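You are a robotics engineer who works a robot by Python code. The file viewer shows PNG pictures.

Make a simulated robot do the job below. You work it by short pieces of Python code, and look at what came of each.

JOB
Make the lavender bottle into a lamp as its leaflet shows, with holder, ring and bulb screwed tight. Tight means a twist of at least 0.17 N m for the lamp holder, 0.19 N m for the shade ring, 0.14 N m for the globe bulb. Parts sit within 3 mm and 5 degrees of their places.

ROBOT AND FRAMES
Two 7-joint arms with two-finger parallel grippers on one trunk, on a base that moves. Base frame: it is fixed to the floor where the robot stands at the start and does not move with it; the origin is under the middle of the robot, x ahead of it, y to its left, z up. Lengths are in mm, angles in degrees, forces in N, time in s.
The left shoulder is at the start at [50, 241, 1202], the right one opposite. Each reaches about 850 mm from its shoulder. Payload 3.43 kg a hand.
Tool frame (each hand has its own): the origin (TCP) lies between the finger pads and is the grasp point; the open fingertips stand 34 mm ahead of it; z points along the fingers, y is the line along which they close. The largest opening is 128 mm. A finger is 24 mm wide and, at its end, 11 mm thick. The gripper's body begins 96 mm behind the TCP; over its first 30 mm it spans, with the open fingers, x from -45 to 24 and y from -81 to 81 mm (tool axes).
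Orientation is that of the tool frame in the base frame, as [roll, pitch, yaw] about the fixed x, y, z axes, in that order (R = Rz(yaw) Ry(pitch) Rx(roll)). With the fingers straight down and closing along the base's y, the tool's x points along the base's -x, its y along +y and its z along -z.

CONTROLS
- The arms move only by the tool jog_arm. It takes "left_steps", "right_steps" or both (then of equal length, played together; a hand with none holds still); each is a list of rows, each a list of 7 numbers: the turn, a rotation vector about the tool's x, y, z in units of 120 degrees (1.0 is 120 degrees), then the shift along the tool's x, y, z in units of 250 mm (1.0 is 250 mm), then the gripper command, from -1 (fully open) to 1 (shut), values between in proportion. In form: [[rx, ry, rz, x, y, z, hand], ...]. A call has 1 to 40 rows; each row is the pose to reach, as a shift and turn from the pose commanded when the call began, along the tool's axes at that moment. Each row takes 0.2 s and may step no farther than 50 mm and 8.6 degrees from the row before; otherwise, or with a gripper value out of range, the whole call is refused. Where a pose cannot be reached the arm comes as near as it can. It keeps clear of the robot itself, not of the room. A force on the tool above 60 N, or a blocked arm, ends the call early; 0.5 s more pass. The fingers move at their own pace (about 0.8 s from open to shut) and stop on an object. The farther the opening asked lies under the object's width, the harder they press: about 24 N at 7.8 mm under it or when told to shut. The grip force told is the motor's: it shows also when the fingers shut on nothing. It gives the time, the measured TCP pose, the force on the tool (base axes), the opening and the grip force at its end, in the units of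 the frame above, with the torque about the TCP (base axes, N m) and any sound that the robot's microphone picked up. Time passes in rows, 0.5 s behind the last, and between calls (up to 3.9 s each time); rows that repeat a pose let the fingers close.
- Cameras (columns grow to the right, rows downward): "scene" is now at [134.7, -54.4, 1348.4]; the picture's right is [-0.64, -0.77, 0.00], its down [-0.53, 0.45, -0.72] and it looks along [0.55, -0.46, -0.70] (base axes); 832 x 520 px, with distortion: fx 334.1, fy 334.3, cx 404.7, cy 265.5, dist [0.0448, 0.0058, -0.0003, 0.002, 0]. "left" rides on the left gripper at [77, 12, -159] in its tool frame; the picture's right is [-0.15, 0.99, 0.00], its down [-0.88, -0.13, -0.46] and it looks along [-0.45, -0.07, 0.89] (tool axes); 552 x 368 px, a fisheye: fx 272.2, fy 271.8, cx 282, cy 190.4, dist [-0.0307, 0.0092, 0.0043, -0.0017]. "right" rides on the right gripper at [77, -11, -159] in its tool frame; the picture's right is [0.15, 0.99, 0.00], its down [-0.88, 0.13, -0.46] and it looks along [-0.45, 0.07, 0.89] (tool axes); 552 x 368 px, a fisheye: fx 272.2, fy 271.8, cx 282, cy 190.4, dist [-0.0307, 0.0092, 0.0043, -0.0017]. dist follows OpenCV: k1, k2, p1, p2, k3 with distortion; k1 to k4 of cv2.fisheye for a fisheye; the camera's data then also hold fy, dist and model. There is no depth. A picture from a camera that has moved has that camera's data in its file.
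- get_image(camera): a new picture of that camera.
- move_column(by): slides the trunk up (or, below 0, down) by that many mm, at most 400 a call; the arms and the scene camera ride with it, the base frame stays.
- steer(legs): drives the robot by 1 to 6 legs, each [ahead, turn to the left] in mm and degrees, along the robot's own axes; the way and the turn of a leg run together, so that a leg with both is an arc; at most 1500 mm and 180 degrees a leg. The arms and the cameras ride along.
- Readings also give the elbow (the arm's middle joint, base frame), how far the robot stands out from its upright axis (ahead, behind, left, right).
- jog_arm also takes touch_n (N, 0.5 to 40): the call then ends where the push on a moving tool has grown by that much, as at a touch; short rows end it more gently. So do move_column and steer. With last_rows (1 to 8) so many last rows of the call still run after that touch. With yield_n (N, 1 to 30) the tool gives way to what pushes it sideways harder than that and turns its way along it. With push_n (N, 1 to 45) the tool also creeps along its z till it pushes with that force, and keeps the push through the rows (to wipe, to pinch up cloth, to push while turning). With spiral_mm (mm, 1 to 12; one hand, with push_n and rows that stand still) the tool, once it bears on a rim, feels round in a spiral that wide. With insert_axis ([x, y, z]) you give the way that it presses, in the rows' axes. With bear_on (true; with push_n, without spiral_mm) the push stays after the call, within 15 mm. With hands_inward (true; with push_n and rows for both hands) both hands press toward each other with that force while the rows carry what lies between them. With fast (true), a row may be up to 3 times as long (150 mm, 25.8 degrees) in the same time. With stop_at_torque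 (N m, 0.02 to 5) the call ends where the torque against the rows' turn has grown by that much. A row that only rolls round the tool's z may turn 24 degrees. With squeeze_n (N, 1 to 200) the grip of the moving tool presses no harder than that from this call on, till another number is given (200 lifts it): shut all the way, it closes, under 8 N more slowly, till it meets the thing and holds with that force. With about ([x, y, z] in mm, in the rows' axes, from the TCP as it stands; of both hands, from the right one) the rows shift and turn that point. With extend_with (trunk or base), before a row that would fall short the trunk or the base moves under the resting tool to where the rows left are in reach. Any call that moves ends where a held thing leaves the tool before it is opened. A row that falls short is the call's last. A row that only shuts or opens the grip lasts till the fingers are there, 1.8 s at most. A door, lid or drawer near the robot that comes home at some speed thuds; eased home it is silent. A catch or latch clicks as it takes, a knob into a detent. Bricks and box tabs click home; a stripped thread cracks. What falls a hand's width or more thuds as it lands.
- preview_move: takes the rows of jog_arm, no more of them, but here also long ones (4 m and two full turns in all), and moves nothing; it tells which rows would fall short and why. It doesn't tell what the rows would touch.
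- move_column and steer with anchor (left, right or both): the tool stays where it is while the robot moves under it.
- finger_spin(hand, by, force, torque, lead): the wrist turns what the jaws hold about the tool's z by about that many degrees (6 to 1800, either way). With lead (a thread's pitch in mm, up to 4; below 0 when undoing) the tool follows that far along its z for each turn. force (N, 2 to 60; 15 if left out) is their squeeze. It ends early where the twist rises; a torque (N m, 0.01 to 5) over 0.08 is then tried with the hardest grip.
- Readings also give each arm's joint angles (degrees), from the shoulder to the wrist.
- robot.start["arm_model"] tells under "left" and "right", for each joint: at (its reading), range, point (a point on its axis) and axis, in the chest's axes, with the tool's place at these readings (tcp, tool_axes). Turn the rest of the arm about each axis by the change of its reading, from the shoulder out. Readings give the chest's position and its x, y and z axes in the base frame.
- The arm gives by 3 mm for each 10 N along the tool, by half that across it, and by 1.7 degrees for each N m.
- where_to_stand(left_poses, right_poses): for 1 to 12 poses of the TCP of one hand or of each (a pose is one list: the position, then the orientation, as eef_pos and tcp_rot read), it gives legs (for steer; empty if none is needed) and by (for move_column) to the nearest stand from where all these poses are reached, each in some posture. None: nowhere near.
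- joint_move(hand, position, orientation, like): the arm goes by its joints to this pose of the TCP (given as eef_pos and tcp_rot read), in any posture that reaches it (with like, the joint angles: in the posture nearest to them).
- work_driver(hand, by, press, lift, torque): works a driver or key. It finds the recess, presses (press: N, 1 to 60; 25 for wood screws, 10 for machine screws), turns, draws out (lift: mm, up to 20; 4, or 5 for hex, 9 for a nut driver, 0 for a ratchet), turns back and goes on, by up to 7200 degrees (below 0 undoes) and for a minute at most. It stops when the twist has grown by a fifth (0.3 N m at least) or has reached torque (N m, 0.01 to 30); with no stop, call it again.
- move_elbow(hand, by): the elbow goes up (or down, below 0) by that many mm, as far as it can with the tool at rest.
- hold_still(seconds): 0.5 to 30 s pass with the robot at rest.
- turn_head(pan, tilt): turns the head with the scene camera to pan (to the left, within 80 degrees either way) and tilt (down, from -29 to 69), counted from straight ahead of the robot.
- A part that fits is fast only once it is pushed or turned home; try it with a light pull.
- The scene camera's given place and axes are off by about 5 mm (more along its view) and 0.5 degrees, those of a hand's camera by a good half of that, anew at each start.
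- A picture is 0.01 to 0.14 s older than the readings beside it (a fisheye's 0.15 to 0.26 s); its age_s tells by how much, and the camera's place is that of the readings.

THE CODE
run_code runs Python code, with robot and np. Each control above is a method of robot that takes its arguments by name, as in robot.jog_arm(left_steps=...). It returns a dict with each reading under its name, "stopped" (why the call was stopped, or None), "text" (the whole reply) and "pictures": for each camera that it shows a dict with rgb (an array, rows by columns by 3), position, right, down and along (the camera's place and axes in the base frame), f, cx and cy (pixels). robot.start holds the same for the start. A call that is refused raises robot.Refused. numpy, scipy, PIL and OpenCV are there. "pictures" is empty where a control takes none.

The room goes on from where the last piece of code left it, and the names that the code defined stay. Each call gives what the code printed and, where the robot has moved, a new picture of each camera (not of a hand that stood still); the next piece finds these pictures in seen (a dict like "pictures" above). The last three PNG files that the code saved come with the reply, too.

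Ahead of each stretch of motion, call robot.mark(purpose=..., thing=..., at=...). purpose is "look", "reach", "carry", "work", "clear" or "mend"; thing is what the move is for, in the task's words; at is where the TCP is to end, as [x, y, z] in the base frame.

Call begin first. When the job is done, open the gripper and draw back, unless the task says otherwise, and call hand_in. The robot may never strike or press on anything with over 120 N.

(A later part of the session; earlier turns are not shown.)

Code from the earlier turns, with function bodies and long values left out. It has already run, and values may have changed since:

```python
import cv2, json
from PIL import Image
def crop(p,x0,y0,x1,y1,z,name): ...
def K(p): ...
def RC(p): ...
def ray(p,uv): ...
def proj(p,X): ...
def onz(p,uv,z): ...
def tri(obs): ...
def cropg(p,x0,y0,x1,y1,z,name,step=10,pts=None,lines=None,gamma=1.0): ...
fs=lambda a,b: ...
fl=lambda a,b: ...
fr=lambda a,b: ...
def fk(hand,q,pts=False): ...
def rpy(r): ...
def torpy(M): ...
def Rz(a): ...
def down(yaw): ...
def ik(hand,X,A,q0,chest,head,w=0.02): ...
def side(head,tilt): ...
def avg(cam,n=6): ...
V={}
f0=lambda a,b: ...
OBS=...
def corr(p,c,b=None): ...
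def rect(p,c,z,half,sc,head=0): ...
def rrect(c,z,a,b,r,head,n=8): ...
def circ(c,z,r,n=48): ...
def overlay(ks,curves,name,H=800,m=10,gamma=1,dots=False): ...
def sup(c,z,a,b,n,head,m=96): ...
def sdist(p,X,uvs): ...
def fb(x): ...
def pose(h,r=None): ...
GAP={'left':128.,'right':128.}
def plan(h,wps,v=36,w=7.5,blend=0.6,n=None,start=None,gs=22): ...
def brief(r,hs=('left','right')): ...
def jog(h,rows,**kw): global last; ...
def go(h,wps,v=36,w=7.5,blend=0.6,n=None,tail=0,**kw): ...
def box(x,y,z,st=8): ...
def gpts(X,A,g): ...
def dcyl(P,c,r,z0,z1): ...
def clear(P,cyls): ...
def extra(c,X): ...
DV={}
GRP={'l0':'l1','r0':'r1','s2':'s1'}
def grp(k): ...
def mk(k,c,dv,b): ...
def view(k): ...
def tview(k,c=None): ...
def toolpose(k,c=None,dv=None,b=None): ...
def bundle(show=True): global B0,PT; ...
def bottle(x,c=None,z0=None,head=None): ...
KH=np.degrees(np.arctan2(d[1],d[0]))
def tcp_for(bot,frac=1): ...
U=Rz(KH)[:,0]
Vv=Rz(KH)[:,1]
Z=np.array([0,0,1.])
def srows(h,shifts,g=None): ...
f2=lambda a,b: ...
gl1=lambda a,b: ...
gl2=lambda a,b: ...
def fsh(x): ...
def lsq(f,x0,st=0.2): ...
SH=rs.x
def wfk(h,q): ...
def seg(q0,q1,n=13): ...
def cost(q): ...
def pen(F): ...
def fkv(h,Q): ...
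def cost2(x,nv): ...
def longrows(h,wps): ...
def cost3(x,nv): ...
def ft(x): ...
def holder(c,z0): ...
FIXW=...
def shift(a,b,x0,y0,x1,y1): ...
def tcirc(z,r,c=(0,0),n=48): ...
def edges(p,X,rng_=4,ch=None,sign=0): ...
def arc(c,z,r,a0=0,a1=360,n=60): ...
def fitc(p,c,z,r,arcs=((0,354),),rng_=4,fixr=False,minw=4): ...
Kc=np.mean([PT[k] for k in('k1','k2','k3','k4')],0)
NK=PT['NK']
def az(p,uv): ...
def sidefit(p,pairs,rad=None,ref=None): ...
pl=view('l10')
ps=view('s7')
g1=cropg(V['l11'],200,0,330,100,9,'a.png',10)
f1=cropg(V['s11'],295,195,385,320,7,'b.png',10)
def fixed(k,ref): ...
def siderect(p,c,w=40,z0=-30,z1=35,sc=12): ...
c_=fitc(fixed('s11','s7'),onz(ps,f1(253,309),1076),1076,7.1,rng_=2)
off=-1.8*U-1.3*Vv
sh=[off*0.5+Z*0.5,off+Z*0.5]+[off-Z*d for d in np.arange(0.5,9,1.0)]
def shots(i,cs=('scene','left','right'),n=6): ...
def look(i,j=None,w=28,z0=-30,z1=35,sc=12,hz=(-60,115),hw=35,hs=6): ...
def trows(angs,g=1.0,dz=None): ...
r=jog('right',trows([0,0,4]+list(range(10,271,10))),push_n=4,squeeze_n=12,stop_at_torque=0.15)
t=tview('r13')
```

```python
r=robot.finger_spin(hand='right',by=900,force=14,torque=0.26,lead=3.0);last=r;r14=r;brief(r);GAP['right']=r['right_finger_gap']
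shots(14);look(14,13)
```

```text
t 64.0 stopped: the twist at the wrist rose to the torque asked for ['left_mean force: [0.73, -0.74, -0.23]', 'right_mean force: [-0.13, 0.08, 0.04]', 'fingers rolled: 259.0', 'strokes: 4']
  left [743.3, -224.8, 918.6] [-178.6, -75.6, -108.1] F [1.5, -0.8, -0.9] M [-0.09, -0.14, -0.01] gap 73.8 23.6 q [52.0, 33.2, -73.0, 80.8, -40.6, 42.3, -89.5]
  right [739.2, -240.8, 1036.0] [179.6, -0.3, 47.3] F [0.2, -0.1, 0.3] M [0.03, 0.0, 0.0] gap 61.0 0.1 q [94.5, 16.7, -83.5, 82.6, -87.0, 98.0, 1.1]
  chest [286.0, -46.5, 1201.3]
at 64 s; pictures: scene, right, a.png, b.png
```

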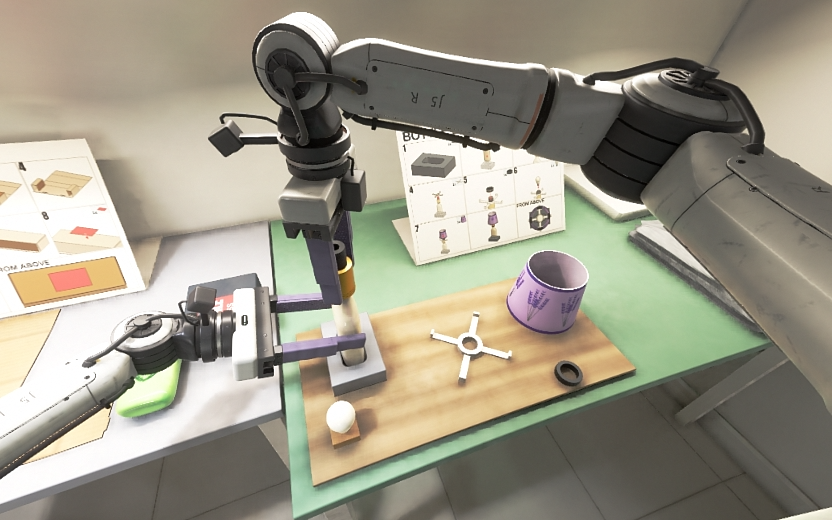

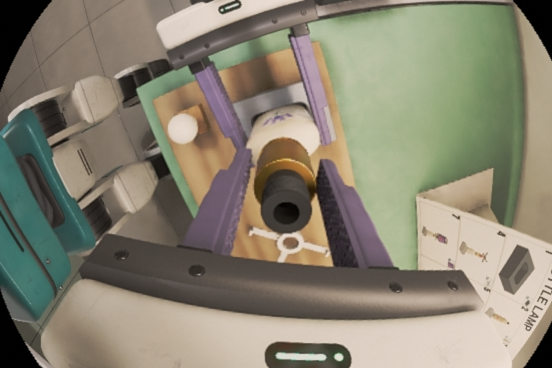

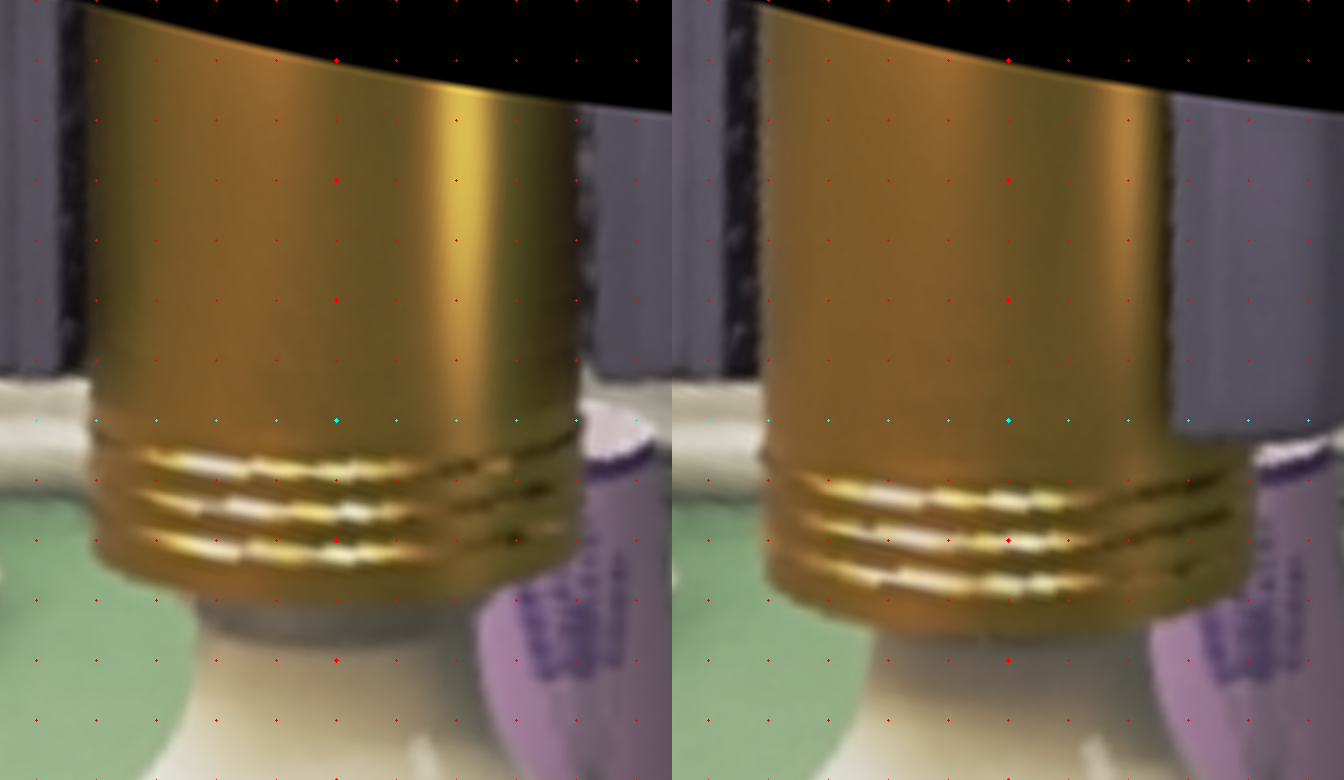

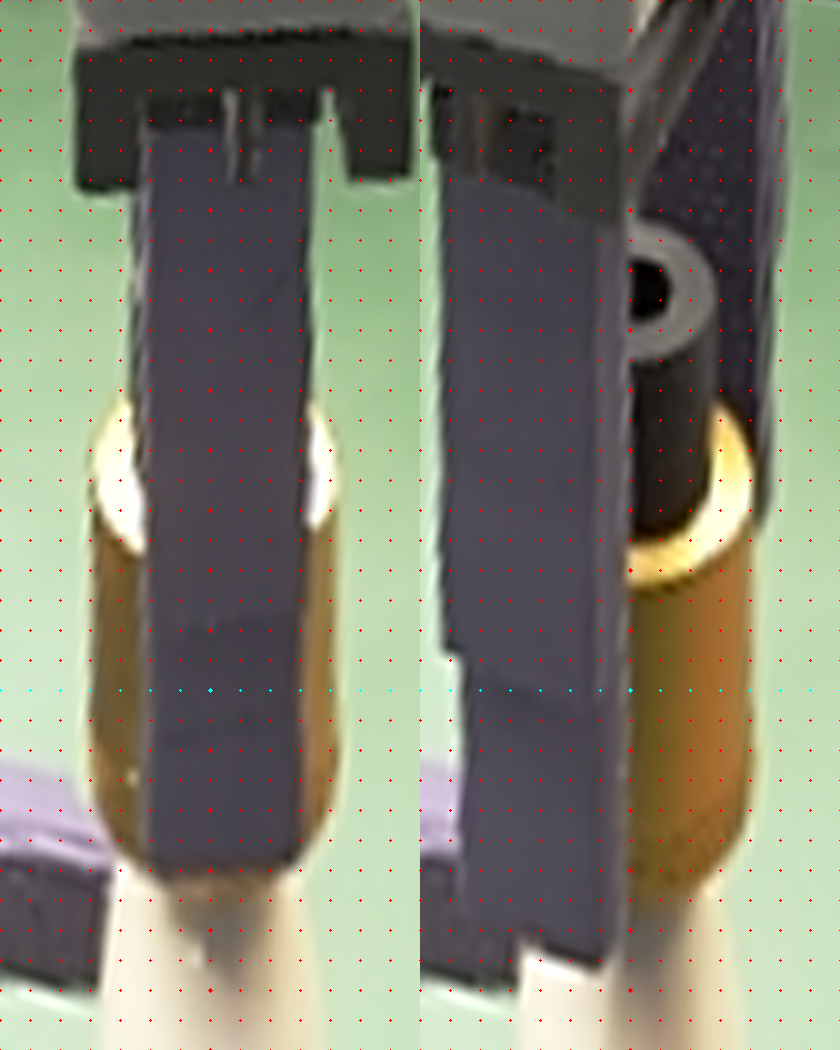

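```python
t=tview('r14');print(fitc(t,(0,0),-30.8,7),fitc(t,(0,0),-30.8,14,((90,270),)))
X14,A14=pose('right',r14)
Sp=PT['spid'];a1=PT['tB']-PT['tD'];a2=PT['tC']-PT['tA'];SPH=(np.degrees(np.arctan2(a1[1],a1[0]))+np.degrees(np.arctan2(a2[1],a2[0]))+90)/2;ZB=PT['bFL'][2]
print(Sp,SPH,ZB,np.linalg.norm(a1),np.linalg.norm(a2),[PT[k][2] for k in('tA','tB','tC','tD')])
YS=SPH-135
wp=[(X14+Z*88,down(-128),64),([690,-335,1100],down(-112),64),(np.r_[Sp[:2],ZB+125],down(YS),62),(np.r_[Sp[:2],ZB+34+24],down(YS),62)]
rows,P=plan('right',wp,v=40,blend=0.6)
CY={'shade':(SH,62,808,919),'bottle':(Kc,38,808,960),'brass':(NK,20.5,984,1035),'top':(NK,14,984,1068)};print(len(rows),clear(P,CY))
pv=robot.preview_move(right_steps=rows)['text'];print(pv);assert 'every row' in pv
robot.mark(purpose="reach",thing="shade carrier (white cross)",at=[float(Sp[0]),float(Sp[1]),float(ZB+36)])
r=jog('right',rows,squeeze_n=200);r15=r;shots(15)
DV['r15']=np.zeros(6)
g1=cropg(V['r15'],180,50,400,250,5,'a.png',10,pts=proj(view('r15'),[PT[k] for k in('tA','tB','tC','tD','spid')]))
g=r['right_finger_gap']/2;Xt,At=toolpose('r15');tips=np.array([[x,y,34] for x in(-12,12) for y in(-g-11,-g,g,g+11)])
f1=cropg(V['s15'],420,280,530,390,8,'b.png',10,pts=proj(view('s7'),tips@At.T+Xt))
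```

```text
[-0.77  0.56  7.24  0.07] [-0.68  0.44 13.98  0.11]
[ 630.46 -425.68  817.89] 35.962178527392226 806.8314826140253 142.86374803703885 143.45043314486313 [np.float64(821.5910401357281), np.float64(821.0039378318249), np.float64(820.4621819526814), np.float64(822.0910456228928)]
14 {'shade': np.float64(89.1), 'bottle': np.float64(54.6), 'brass': np.float64(10.1), 'top': np.float64(16.6)}
every row is in reach
t 67.3 stopped: None ["right joints allow a turn about the tool's z of: [220.0, -120.0]"]
  left [743.3, -224.6, 918.7] [-179.0, -75.6, -107.6] F [0.1, -0.4, -0.3] M [-0.03, -0.09, 0.01] gap 73.8 22.9 q [52.4, 33.4, -73.2, 81.3, -40.6, 42.1, -88.8]
  right [630.9, -425.9, 865.1] [-180.0, 0.1, 81.2] F [0.5, 0.4, -0.3] M [0.0, 0.03, 0.05] gap 64.0 0.1 q [82.1, 52.7, -97.7, 104.1, -98.3, 77.8, -46.6]
  chest [287.3, -45.5, 1197.9]
at 67 s; pictures: scene, right, a.png, b.png
```

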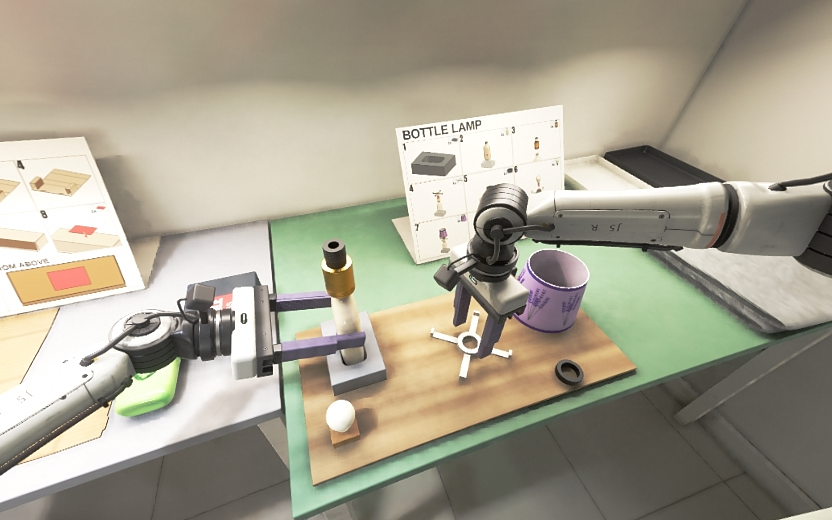

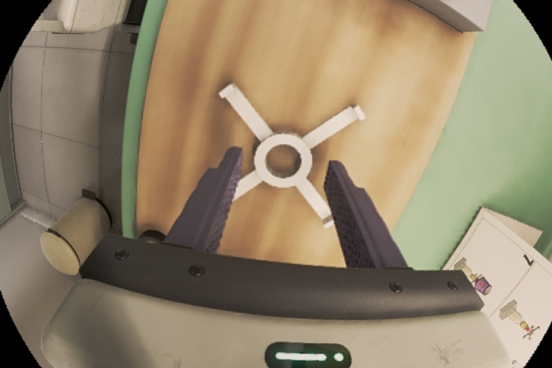

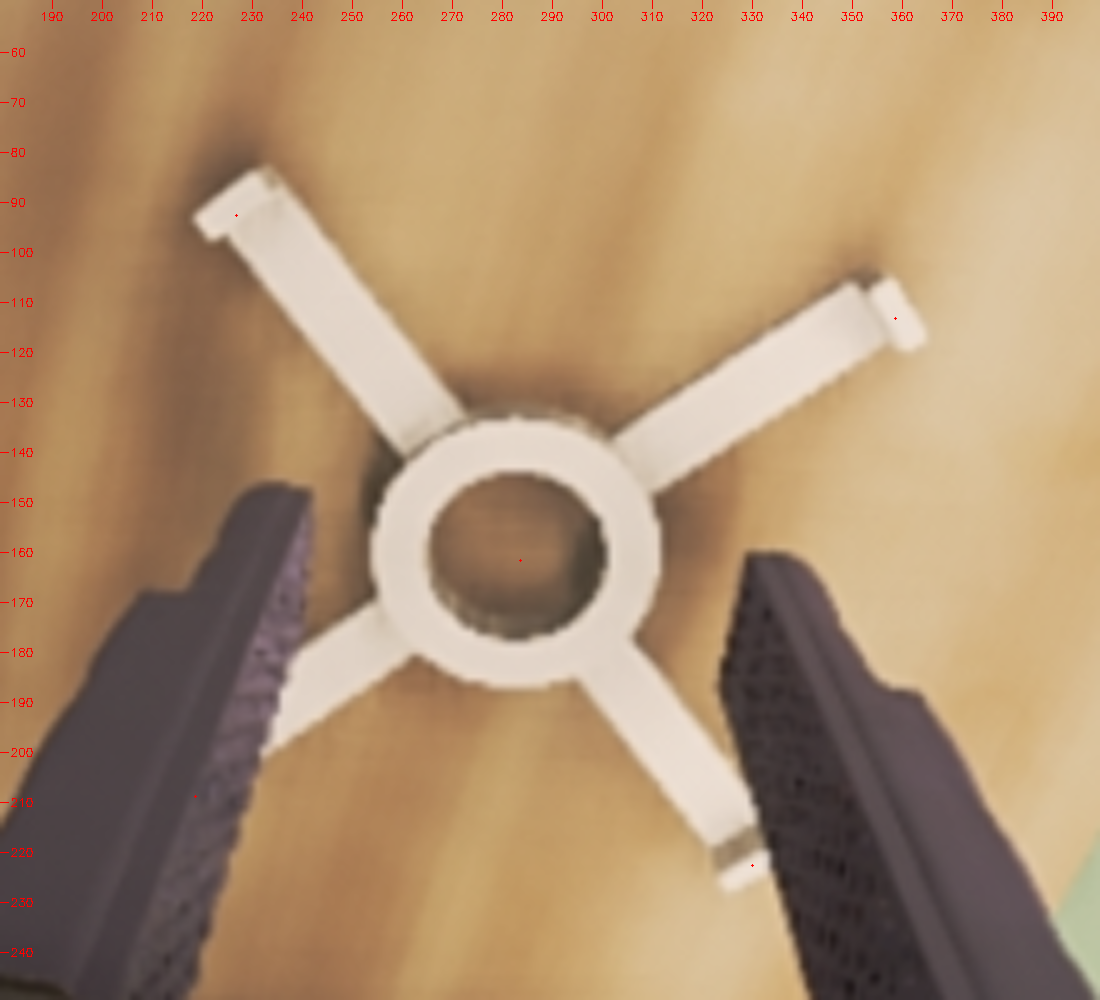

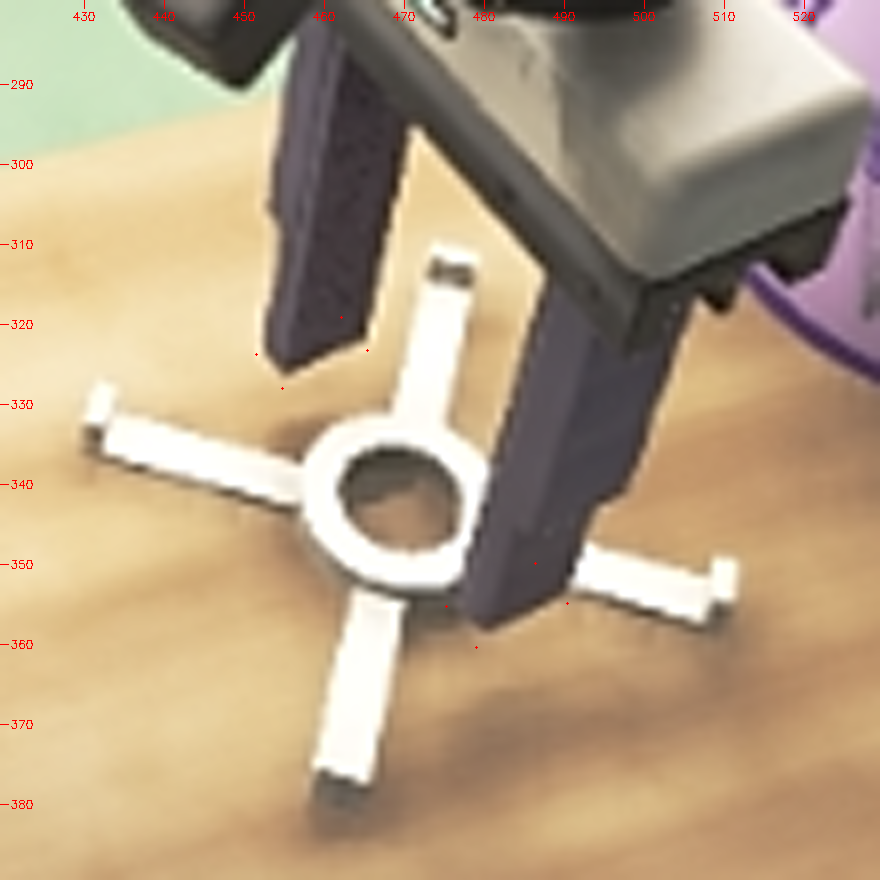

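```python
c_=fitc(view('r15'),Sp,Sp[2],14.5);c2=fitc(view('r15'),Sp,Sp[2],23.5);print(c_,c2)
for n_,uv in {'tA':g1(233,205),'tB':g1(899,315),'tC':g1(751,866),'spid':proj(view('r15'),[(c_[0]+c2[0])/2,(c_[1]+c2[1])/2,Sp[2]])}.items(): OBS[n_]['r15']=uv
GRP['s15']='s15'
for n_ in('bFL','bulb','ring','bFR','tB','tA'):
    u,v=OBS[n_]['s1'].astype(int);d=shift('s1','s15',u-11,v-11,u+11,v+11);print(n_,d);OBS[n_]['s15']=OBS[n_]['s1']+d
OBS['spid']['s15']=f1(400,497)
FIXW+=[('s15','r15',[0,g+1.1,34],f1(327,358)),('s15','r15',[0,-g-10,33.5],f1(527,612))]
bundle(False);Xt,At=toolpose('r15');ZB=PT['bFL'][2];Sp=PT['spid']
print(Xt,torpy(At),ZB,{k:At.T@(PT[k]-Xt) for k in('spid','tA','tB','tC','tD')})
def spider(c,z0,h,ha=5):
    L=[circ(c,z0+10.5,14.5),circ(c,z0+10.5,23.5),circ(c,z0,23.5)]
    for a in range(4):
        M=Rz(h+90*a);L.append(np.array([[23,5.5,0],[74,5.5,0],[74,5.5,14],[69,5.5,14],[69,5.5,ha],[23,5.5,ha],[23,-5.5,ha],[69,-5.5,ha],[69,-5.5,14],[74,-5.5,14],[74,-5.5,0],[23,-5.5,0]])@M.T+[c[0],c[1],z0])
    return L
overlay(['r8','l3'],spider(Sp,ZB,SPH),'a.png',H=700,dots=True,m=5)
```

```text
[ 629.81 -425.34   14.63    0.1 ] [ 629.78 -425.45   23.51    0.16]
bFL [ 0.07 -1.46]
Traceback (most recent call last):
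  File "code47", line 6, in <module>
    u,v=OBS[n_]['s1'].astype(int);d=shift('s1','s15',u-11,v-11,u+11,v+11);print(n_,d);OBS[n_]['s15']=OBS[n_]['s1']+d
                                    ~~~~~^^^^^^^^^^^^^^^^^^^^^^^^^^^^^^^^
  File "code34", line 9, in shift
    return cv2.findTransformECC(A,B,np.eye(2,3,dtype=np.float32),cv2.MOTION_TRANSLATION,(3,100,1e-6))[1][:,2]
           ~~~~~~~~~~~~~~~~~~~~^^^^^^^^^^^^^^^^^^^^^^^^^^^^^^^^^^^^^^^^^^^^^^^^^^^^^^^^^^^^^^^^^^^^^^
cv2.error: OpenCV(4.12.0) /io/opencv/modules/video/src/ecc.cpp:589: error: (-7:Iterations do not converge) The algorithm stopped before its convergence. The correlation is going to be minimized. Images may be uncorrelated or non-overlapped in function 'findTransformECC'
at 67 s; pictures: none, as the robot has not moved
```

```python
for n_ in('bFL','ring','bFR','tB','tA'):
    u,v=OBS[n_]['s1'].astype(int);d=shift('s1','s15',u-13,v-13,u+13,v+13);print(n_,d);OBS[n_]['s15']=OBS[n_]['s1']+d
OBS['spid']['s15']=f1(400,497)
FIXW+=[('s15','r15',[0,g+1.1,34],f1(327,358)),('s15','r15',[0,-g-10,33.5],f1(527,612))]
bundle(False);Xt,At=toolpose('r15');ZB=PT['bFL'][2];Sp=PT['spid']
print(Xt,torpy(At),ZB,{k:At.T@(PT[k]-Xt) for k in('spid','tA','tB','tC','tD')})
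def spider(c,z0,h,ha=5):
    L=[circ(c,z0+10.5,14.5),circ(c,z0+10.5,23.5),circ(c,z0,23.5)]
    for a in range(4):
        M=Rz(h+90*a);L.append(np.array([[23,5.5,0],[74,5.5,0],[74,5.5,14],[69,5.5,14],[69,5.5,ha],[23,5.5,ha],[23,-5.5,ha],[69,-5.5,ha],[69,-5.5,14],[74,-5.5,14],[74,-5.5,0],[23,-5.5,0]])@M.T+[c[0],c[1],z0])
    return L
overlay(['r8','l2'],spider(Sp,ZB,SPH),'a.png',H=700,dots=True,m=5)
```

```text
bFL [ 0.41 -1.54]
ring [ 0.88 -1.03]
bFR [ 2.   -1.27]
tB [ 0.47 -0.93]
tA [ 0.54 -0.78]
{'s': array([ 2.8 ,  0.92,  1.64,  0.32,  0.4 , -0.35]), 'l': array([-0.41,  3.25,  0.87, -0.38,  0.16, -0.13]), 'r': array([-2.69, -0.22,  0.51,  0.12,  0.12,  0.04])} [ 1.98 -0.05 -0.07] {'l1': array([ 0.16,  0.32,  1.23,  0.19,  0.04, -0.3 ]), 'l2': array([-0.22, -1.77, -0.54, -0.82,  0.48,  0.16]), 'r1': array([ 1.19,  0.11, -0.81, -0.03, -0.05, -0.01]), 's0': array([ 0.36,  0.6 , -0.66,  0.04,  0.1 , -0.06]), 's1': array([-0.56,  0.28,  0.76,  0.05,  0.1 , -0.01]), 'l3': array([ 0.01, -0.79, -0.26, -0.62,  0.33,  0.13]), 'l4': array([ 0.01, -0.79, -0.26, -0.62,  0.33,  0.13]), 'l5': array([ 0.01, -0.79, -0.26, -0.62,  0.33,  0.13]), 'l6': array([ 0.01, -0.79, -0.26, -0.62,  0.33,  0.13]), 'r7': array([ 0.19,  0.96, -0.57,  0.14,  0.2 ,  0.36]), 's7': array([-0.07, -0.43,  0.43, -0.02,  0.02, -0.08]), 'r8': array([-0.95, -0.18, -0.01, -0.23,  0.05, -0.08]), 'l10': array([ 0.83,  1.46,  0.74,  0.06, -0.13, -0.06]), 'r10': array([ 0.25,  0.65, -0.34,  0.12, -0.01, -0.04]), 'r15': array([ 0.12,  0.03,  1.42, -0.03,  0.07, -0.19]), 's15': array([ 0.65, -0.32, -0.46,  0.04, -0.07,  0.02])} cost 72.70757475918734 fix [-0.54 -0.27 -0.92  0.31 -0.38 -0.44 -0.06 -0.37 -0.3  -0.08 -0.3  -0.08 -0.3  -0.08 -0.44  0.15 -1.06  0.49 -0.17 -0.3  -0.98 -0.75 -0.11  0.05 -0.11  0.05
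  0.01  0.15 -0.13 -0.04]
[ 631.02 -425.85  864.3 ] [-179.87    0.42   81.38] 807.246478309017 {'spid': array([ 0.57, -0.62, 45.99]), 'tA': array([ 51.68, -50.78,  42.31]), 'tB': array([50.71, 50.59, 42.55]), 'tC': array([-50.79,  49.76,  43.85]), 'tD': array([-49.73, -51.16,  42.48])}
at 67 s; pictures: a.png
```

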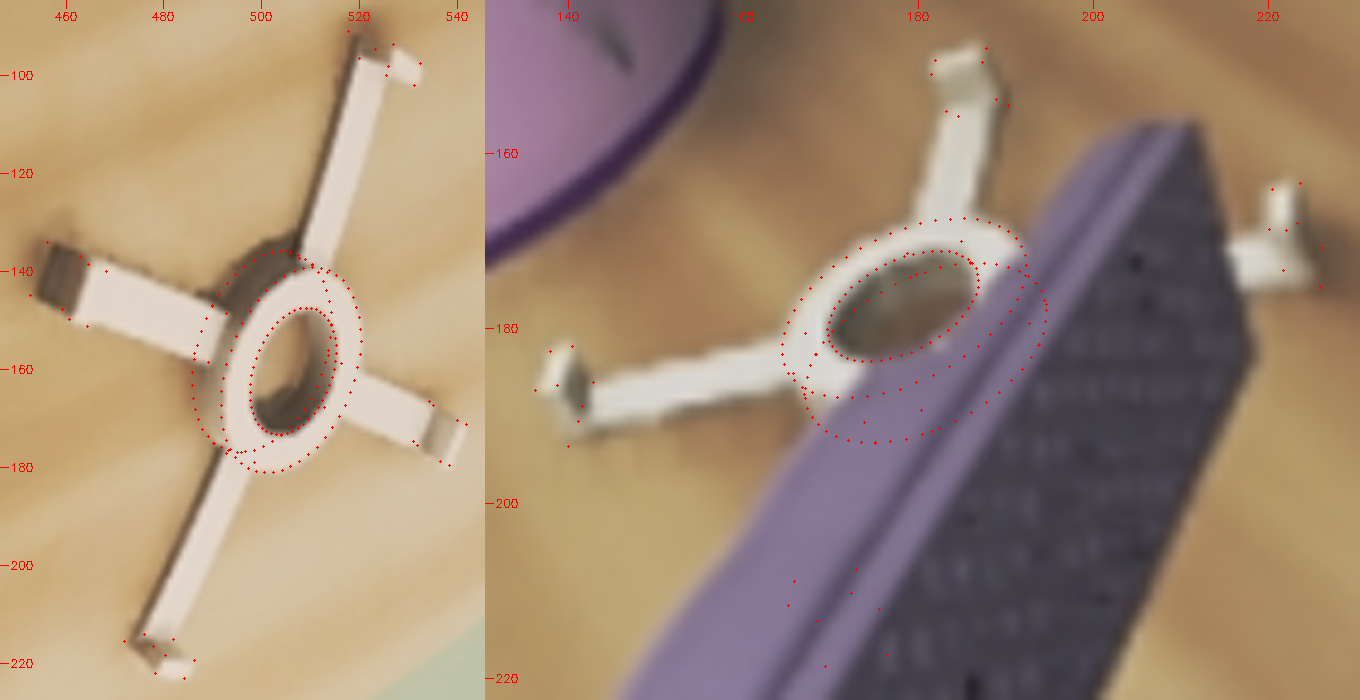

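```python
def lrows(L): return [[0.,0.,0.,float(x/250),float(y/250),float(z/250),float(np.clip(1-g/64,-1,1))] for x,y,z,g in L]
r=jog('right',lrows([(.3,-.3,5,62),(.6,-.6,13,62),(.6,-.6,18.5,62),(.6,-.6,20.5,62),(.6,-.6,20.5,0)]),squeeze_n=16);r16=r;shots(16,('right',))
t=tview('r16');print(fitc(t,(0,0),25.5,14.6),fitc(t,(0,0),25.5,23.5,((-25,25),(155,205))))
g1=cropg(V['r16'],180,70,400,260,5,'a.png',10)
```

```text
t 69.5 stopped: None ["right joints allow a turn about the tool's z of: [220.0, -120.0]"]
  left [743.2, -224.7, 918.7] [-178.8, -75.5, -107.7] F [-0.1, -0.4, -0.8] M [0.02, -0.08, 0.04] gap 73.8 23.5 q [52.4, 33.4, -73.2, 81.3, -40.7, 42.1, -88.7]
  right [629.9, -427.1, 844.1] [-180.0, 0.1, 81.2] F [0.1, 0.4, 0.6] M [-0.02, -0.04, 0.04] gap 44.8 13.9 q [79.9, 52.2, -98.5, 103.0, -100.2, 75.5, -46.5]
  chest [287.3, -45.5, 1197.9]
[-0.03  0.06 14.58  0.08] [ 0.05 -0.02 23.24  0.09]
at 70 s; pictures: scene, right, a.png
```

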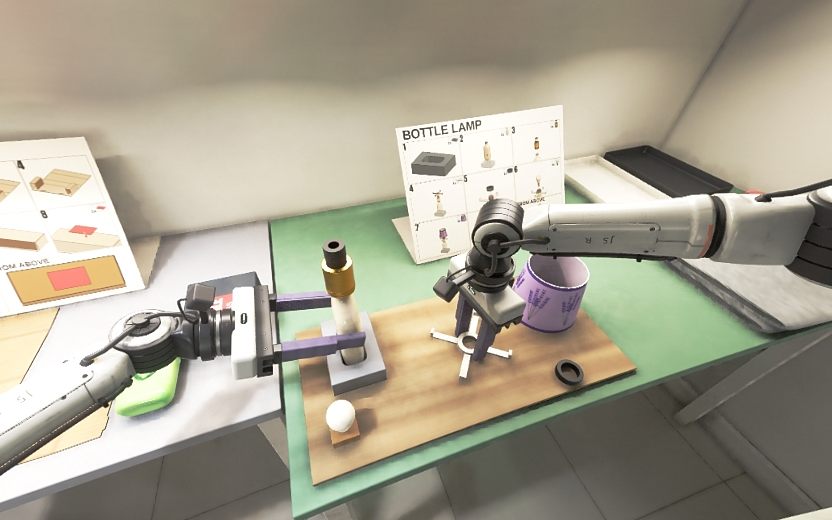

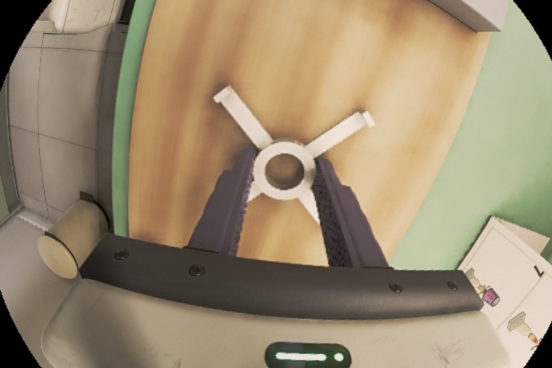

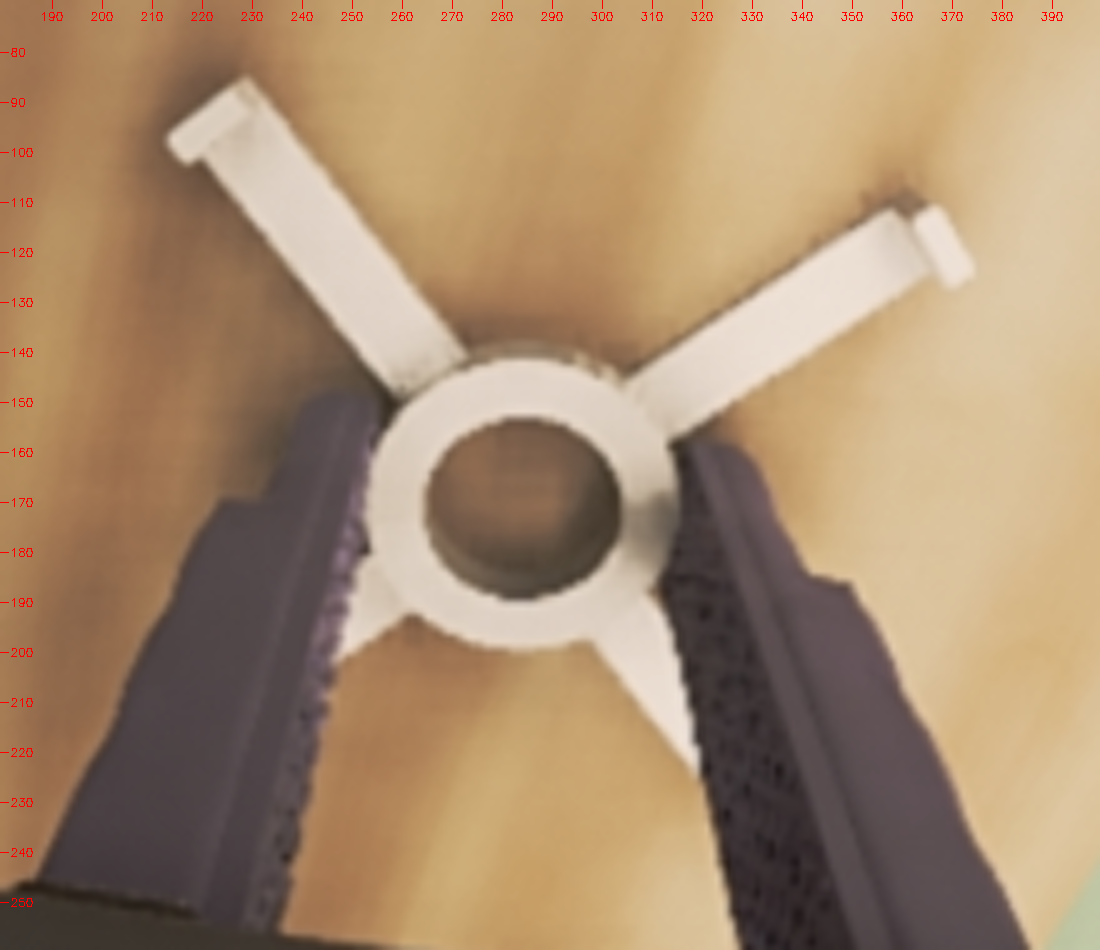

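```python
HT=X14+A14@[-0.7,0.5,-30.8];print(HT)
X,A=pose('right');YL=KH-45
wp=[(X+[4,6,110],down(YS+3)),([672,-355,1120],down(YL-6)),(HT+Z*(36+38),down(YL)),(HT+Z*(36+9),down(YL))]
rows,P=plan('right',wp,v=38,blend=0.55)
def held(P,pts): return {k:round(min(dcyl(pts@A.T+X,*c) for X,A,g in P),1) for k,c in CY.items()}
print(len(rows),clear(P,CY),held(P,np.vstack([circ((0,0),36,rr) for rr in(15,30,45,60,75)])))
pv=robot.preview_move(right_steps=rows)['text'];print(pv);assert 'every row' in pv
robot.mark(purpose="carry",thing="shade carrier (white cross)",at=list(map(float,HT+Z*6)))
r=jog('right',rows);r17=r;shots(17)
t=tview('r17');print(fitc(t,(0,0),25.5,14.6),fitc(t,(0,0),25.5,23.5,((-25,25),(155,205))))
overlay([t],[tcirc(25.5,14.6),tcirc(36,14.6),tcirc(45,14),tcirc(45,7.15)],'a.png',H=900,dots=True,m=16,gamma=.6)
f1=cropg(V['s17'],260,160,400,300,7,'b.png',10)
```

```text
[ 738.83 -241.63 1066.8 ]
14 {'shade': np.float64(85.2), 'bottle': np.float64(78.8), 'brass': np.float64(42.8), 'top': np.float64(9.8)} {'shade': np.float64(48.6), 'bottle': np.float64(69.9), 'brass': np.float64(40.8), 'top': np.float64(7.8)}
every row is in reach
t 72.7 stopped: None ["right joints allow a turn about the tool's z of: [270.0, -100.0]"]
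  left [743.3, -224.7, 918.7] [-179.0, -75.6, -107.6] F [0.2, -0.2, -0.5] M [0.01, -0.1, 0.05] gap 73.8 23.8 q [52.0, 33.2, -73.1, 80.8, -40.6, 42.3, -89.3]
  right [739.9, -239.8, 1112.4] [-179.9, 0.2, 117.8] F [0.6, 0.0, -0.5] M [0.01, -0.02, 0.03] gap 44.7 13.5 q [106.9, 14.5, -87.6, 76.4, -75.7, 100.3, -72.4]
  chest [286.2, -44.9, 1199.7]
[-0.06  0.08 14.52  0.15] [ 1.35 -0.27 24.54  0.18]
at 73 s; pictures: scene, right, a.png, b.png
```

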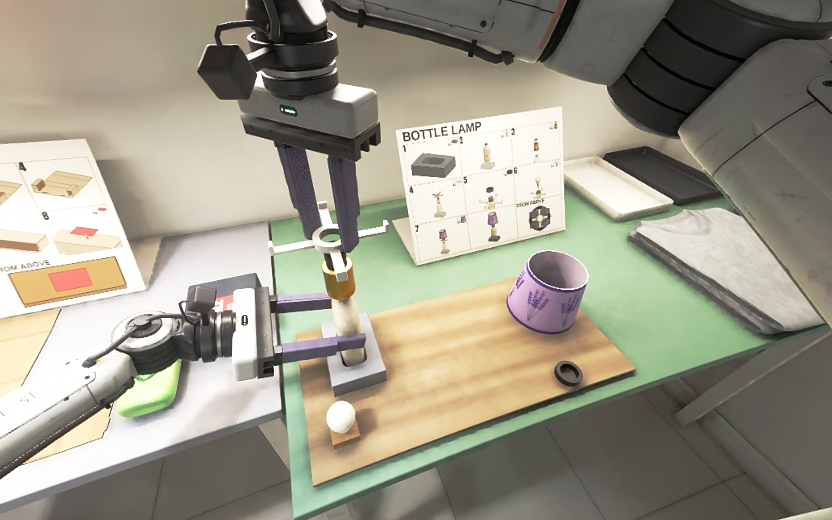

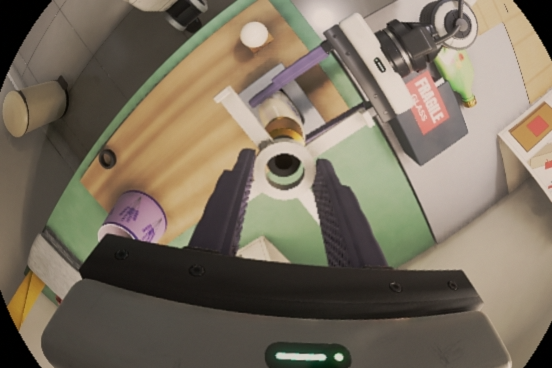

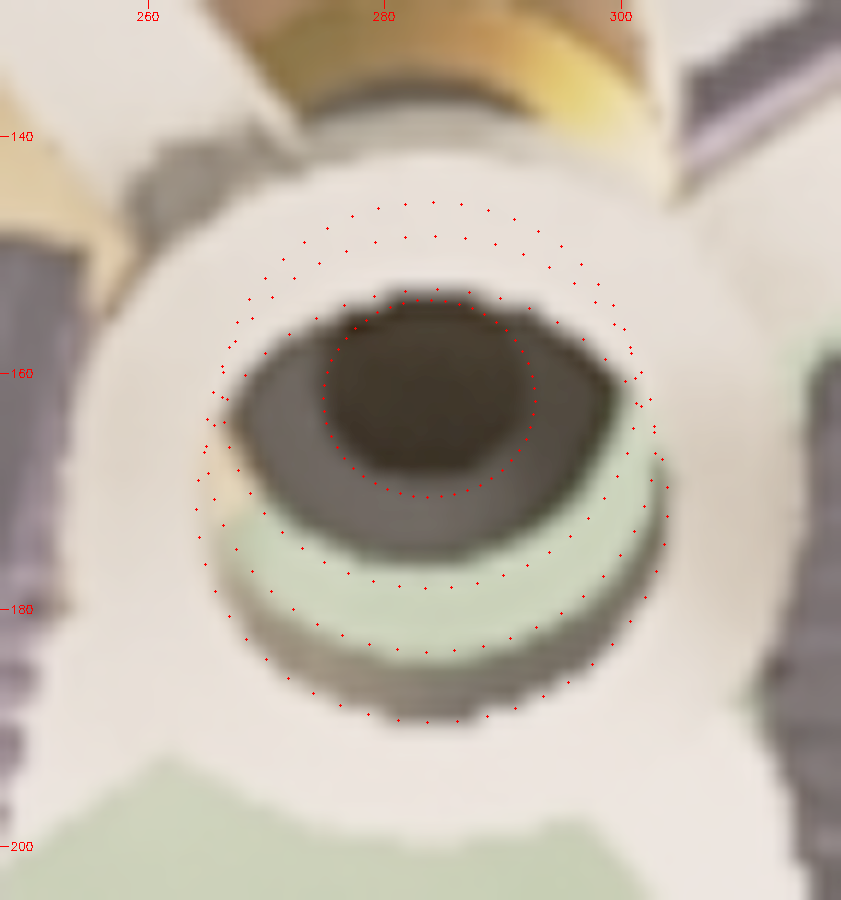

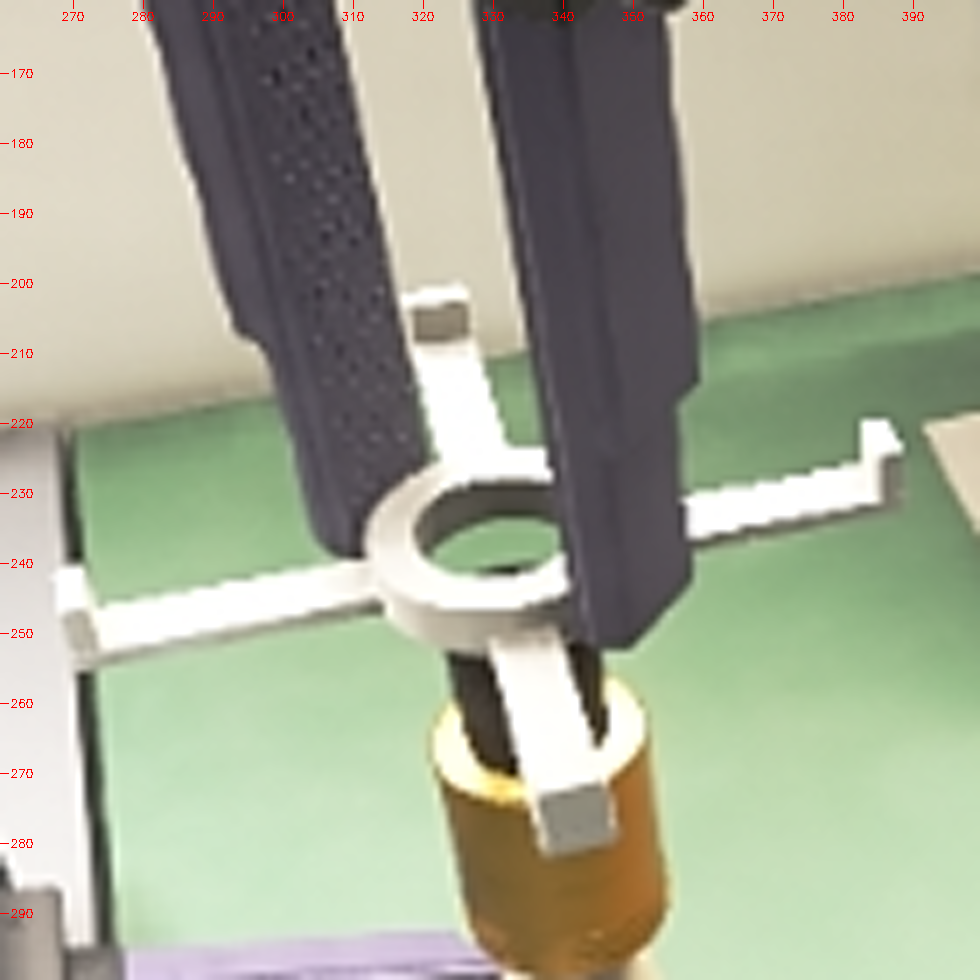

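```python
for z in(43,45,47,49): print(z,fitc(t,(1.5-(z-45)*.38,0),z,14,((100,260),),rng_=2),fitc(t,(1.5-(z-45)*.38,0),z,14,((100,260),),rng_=2,fixr=True))
GRP['s17']='s7';p=view('s17')
zs=HT[2]+19.5
c1=fitc(p,HT,zs,14.6,((-50,215),),rng_=2.5,fixr=True);c2=fitc(p,HT,HT[2]-31,20.5,((70,125),(235,275)),rng_=2.5)
print(c1,c2,'v of holder rel. hub',(c2[:2]-c1[:2])@Vv[:2],'u',(c2[:2]-c1[:2])@U[:2])
sidefit(p,[(f1(436,770),f1(648,735)),(f1(459,900),f1(666,870)),(f1(447,665),f1(604,655))],ref=HT)
print('spider');sidefit(p,[(f1(72,577),f1(881,436)),(f1(412,308),f1(469,300)),(f1(536,792),f1(607,781)),(proj(p,np.r_[c1[:2],zs]),)*2],ref=HT)
X17,A17=pose('right',r17);print(A17.T@(HT-X17))
```

```text
43 [ 1.57 -0.81 13.28  0.08] [ 2.47 -0.87 14.    0.17]
45 [ 0.82 -0.68 13.4   0.09] [ 1.56 -0.74 14.    0.17]
47 [ 0.08 -0.55 13.54  0.08] [ 0.66 -0.6  14.    0.09]
49 [-0.67 -0.42 13.67  0.09] [-0.25 -0.46 14.    0.09]
[ 738.61 -239.81   14.6     0.2 ] [ 738.28 -240.4    19.82    0.15] v of holder rel. hub -0.6513196698142183 u -0.13532161343730015
  du 0.05 dv 0.83 r 20.44 z 1030.6
  du 0.09 dv 1.43 r 21.01 z 993.1
  du 0.06 dv 0.87 r 14.34 z 1054.0
spider
  du 0.14 dv 2.18 r 69.24 z 1101.0
  du 0.26 dv 4.24 r 4.60 z 1132.2
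  du -0.25 dv -3.45 r 6.98 z 1019.2
  du 0.10 dv 1.61 r 0.00 z 1085.6
[-0.96 -1.72 45.61]
at 73 s; pictures: none, as the robot has not moved
```

```python
zs=[3,7,10,11.5,13,14.5,16,18,21,25,30,35,38.5]+list(np.arange(40,47,1.1))
r=jog('right',lrows([(-.3,-.55,z,0) for z in zs]),touch_n=3.5);r18=r;shots(18)
print(r17['right_eef_pos'][2]-r['right_eef_pos'][2])
g1=cropg(V['r18'],200,75,385,235,5,'a.png',10);f1=cropg(V['s18'],260,190,400,320,7,'b.png',10)
```

```text
t 76.5 stopped: stopped in row 16 (right hand): the force on the tool changed by as much as was asked; the commanded pose now lies on the row's line, as far along as the tool got ["right joints allow a turn about the tool's z of: [250.0, -100.0]", "stopped in row 16 (right hand): the force on the tool changed by as much as was asked; the commanded pose now lies on the row's line, as far along as the tool got"]
  left [743.2, -224.7, 918.7] [-178.8, -75.7, -107.7] F [0.3, 0.4, 0.3] M [-0.01, -0.09, 0.02] gap 73.8 23.9 q [52.0, 33.2, -73.1, 80.8, -40.6, 42.3, -89.4]
  right [738.7, -240.2, 1072.0] [-179.9, 0.2, 117.8] F [0.3, 0.5, -0.3] M [0.02, -0.01, 0.03] gap 44.7 13.8 q [103.2, 16.0, -89.3, 80.1, -78.3, 96.5, -70.9]
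  chest [286.2, -44.8, 1199.7]
40.40000000000009
at 76 s; pictures: scene, right, a.png, b.png
```

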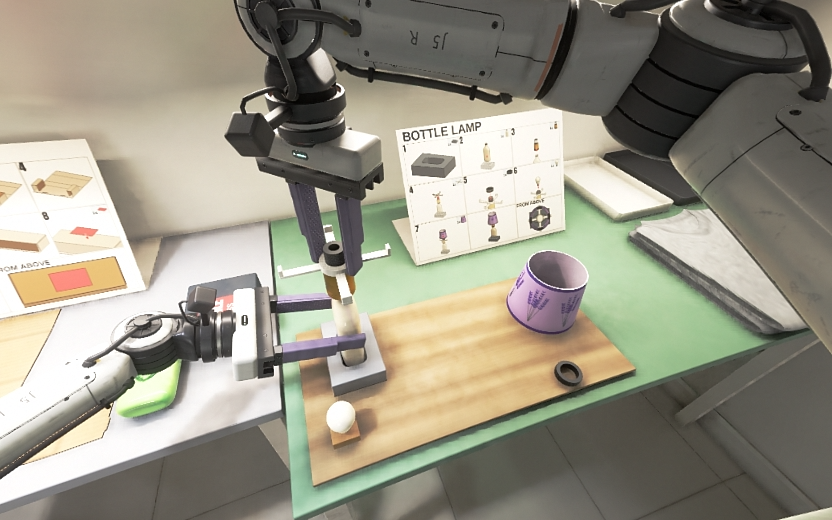

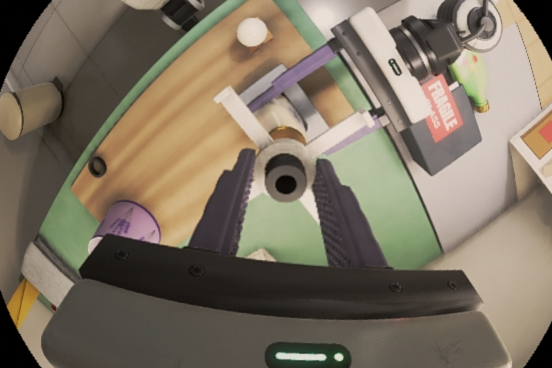

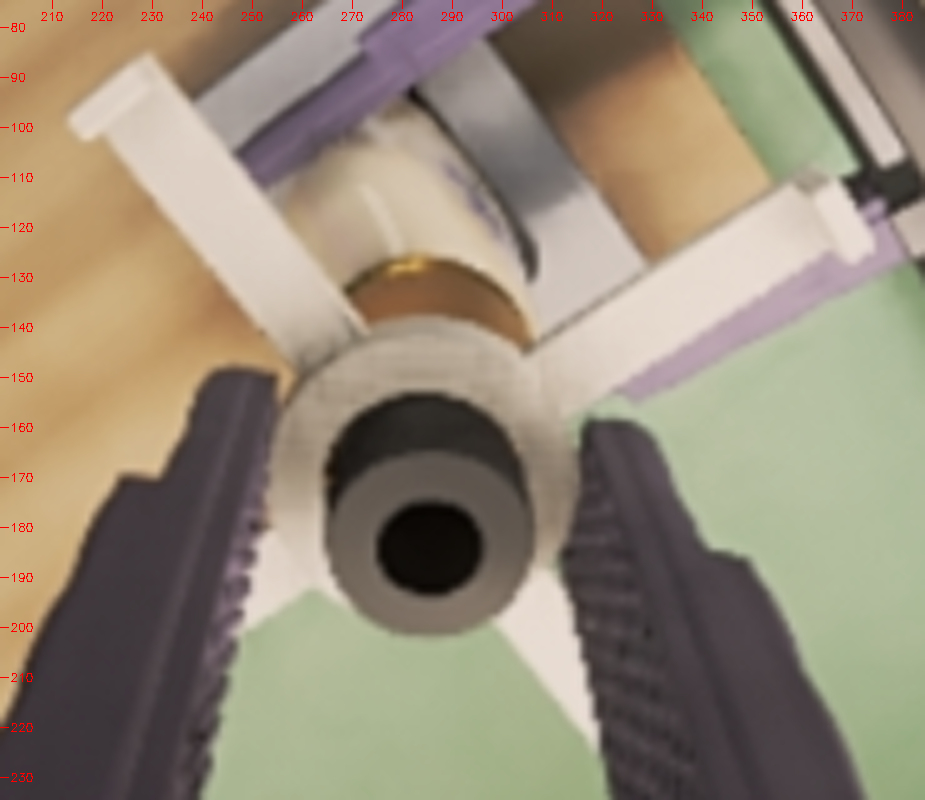

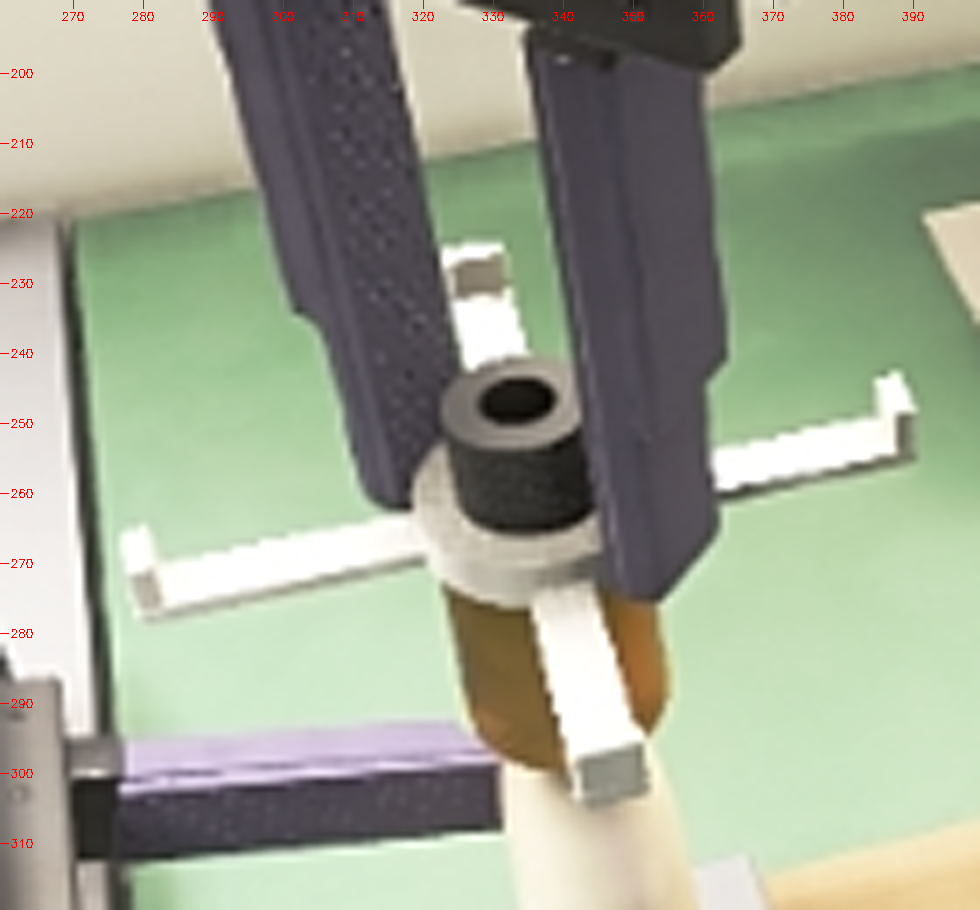

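```python
GRP['s18']='s7';p=view('s18')
a=onz(p,f1(136,533),HT[2]-16.5);b=onz(p,f1(891,380),HT[2]-16.5);hd=np.degrees(np.arctan2(*(a-b)[1::-1]))-90;print('cross heading',hd,'base',KH,np.linalg.norm(a-b),'base drift',shift('s7','s18',322,365,395,400))
t=tview('r18');print([ (z,fitc(t,(0,0),z,14,rng_=2),fitc(t,(0,0),z,7.15,rng_=2)) for z in(4,5.5,7)])
assert abs(hd-KH)<2
X18,A18=pose('right',r18);Rc=PT['ring'];YR=KH-22
wp=[(X18+Z*2,A18,60),(X18+Z*55,down(YL+1),62),([640,-350,1090],down(YL+12),62),(np.r_[Rc[:2]+[8,12],ZB+135],down(YR),60),(np.r_[Rc[:2],ZB+34+50],down(YR),60),(np.r_[Rc[:2],ZB+34+24],down(YR),60)]
GAP['right']=58;rows,P=plan('right',wp[1:],v=42,blend=0.55);rows=[[0.]*6+[1-58/64]]+rows
CY={'shade':(SH,62,808,919),'top':(HT,14,984,1067)};print(len(rows),clear(P,CY))
pv=robot.preview_move(right_steps=rows)['text'];print(pv);assert 'every row' in pv
robot.mark(purpose="reach",thing="shade ring",at=[float(Rc[0]),float(Rc[1]),float(ZB+37)])
r=jog('right',rows);r19=r;shots(19)
DV['r19']=np.zeros(6)
g1=cropg(V['r19'],120,60,520,260,3.5,'a.png',20,pts=proj(view('r19'),[PT[k] for k in('ring','bFR','sprig')]))
g=r['right_finger_gap']/2;Xt,At=toolpose('r19');tips=np.array([[x,y,34] for x in(-12,12) for y in(-g-11,-g,g,g+11)]);GRP['s19']='s7'
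f1=cropg(V['s19'],525,300,645,400,8,'b.png',10,pts=proj(view('s19'),np.vstack([tips@At.T+Xt,Rc])))
```

```text
cross heading -17.522719083274936 base -17.174605945643922 142.62293968113588 base drift [0.04 0.04]
[(4, array([ 0.43,  0.74, 13.76,  0.14]), array([0.11, 0.74, 7.  , 0.07])), (5.5, array([-0.27,  0.87, 13.88,  0.15]), array([-0.6 ,  0.87,  7.07,  0.07])), (7, array([-0.97,  1.  , 14.01,  0.14]), array([-1.3 ,  1.01,  7.13,  0.07]))]
16 {'shade': np.float64(61.1), 'top': np.float64(12.8)}
every row is in reach
t 80.3 stopped: None ["right joints allow a turn about the tool's z of: [290.0, -50.0]"]
  left [743.2, -224.6, 918.7] [-179.1, -75.5, -107.6] F [0.7, 0.3, -1.4] M [-0.03, -0.03, -0.01] gap 73.8 23.6 q [52.1, 33.2, -73.1, 80.9, -40.6, 42.2, -89.2]
  right [491.9, -524.3, 863.6] [179.7, -0.2, 140.7] F [-0.1, 0.3, 0.4] M [0.01, 0.01, -0.02] gap 61.6 0.0 q [77.7, 84.0, -97.1, 118.6, -100.3, 73.6, -122.5]
  chest [286.2, -44.8, 1199.5]
at 80 s; pictures: scene, right, a.png, b.png
```

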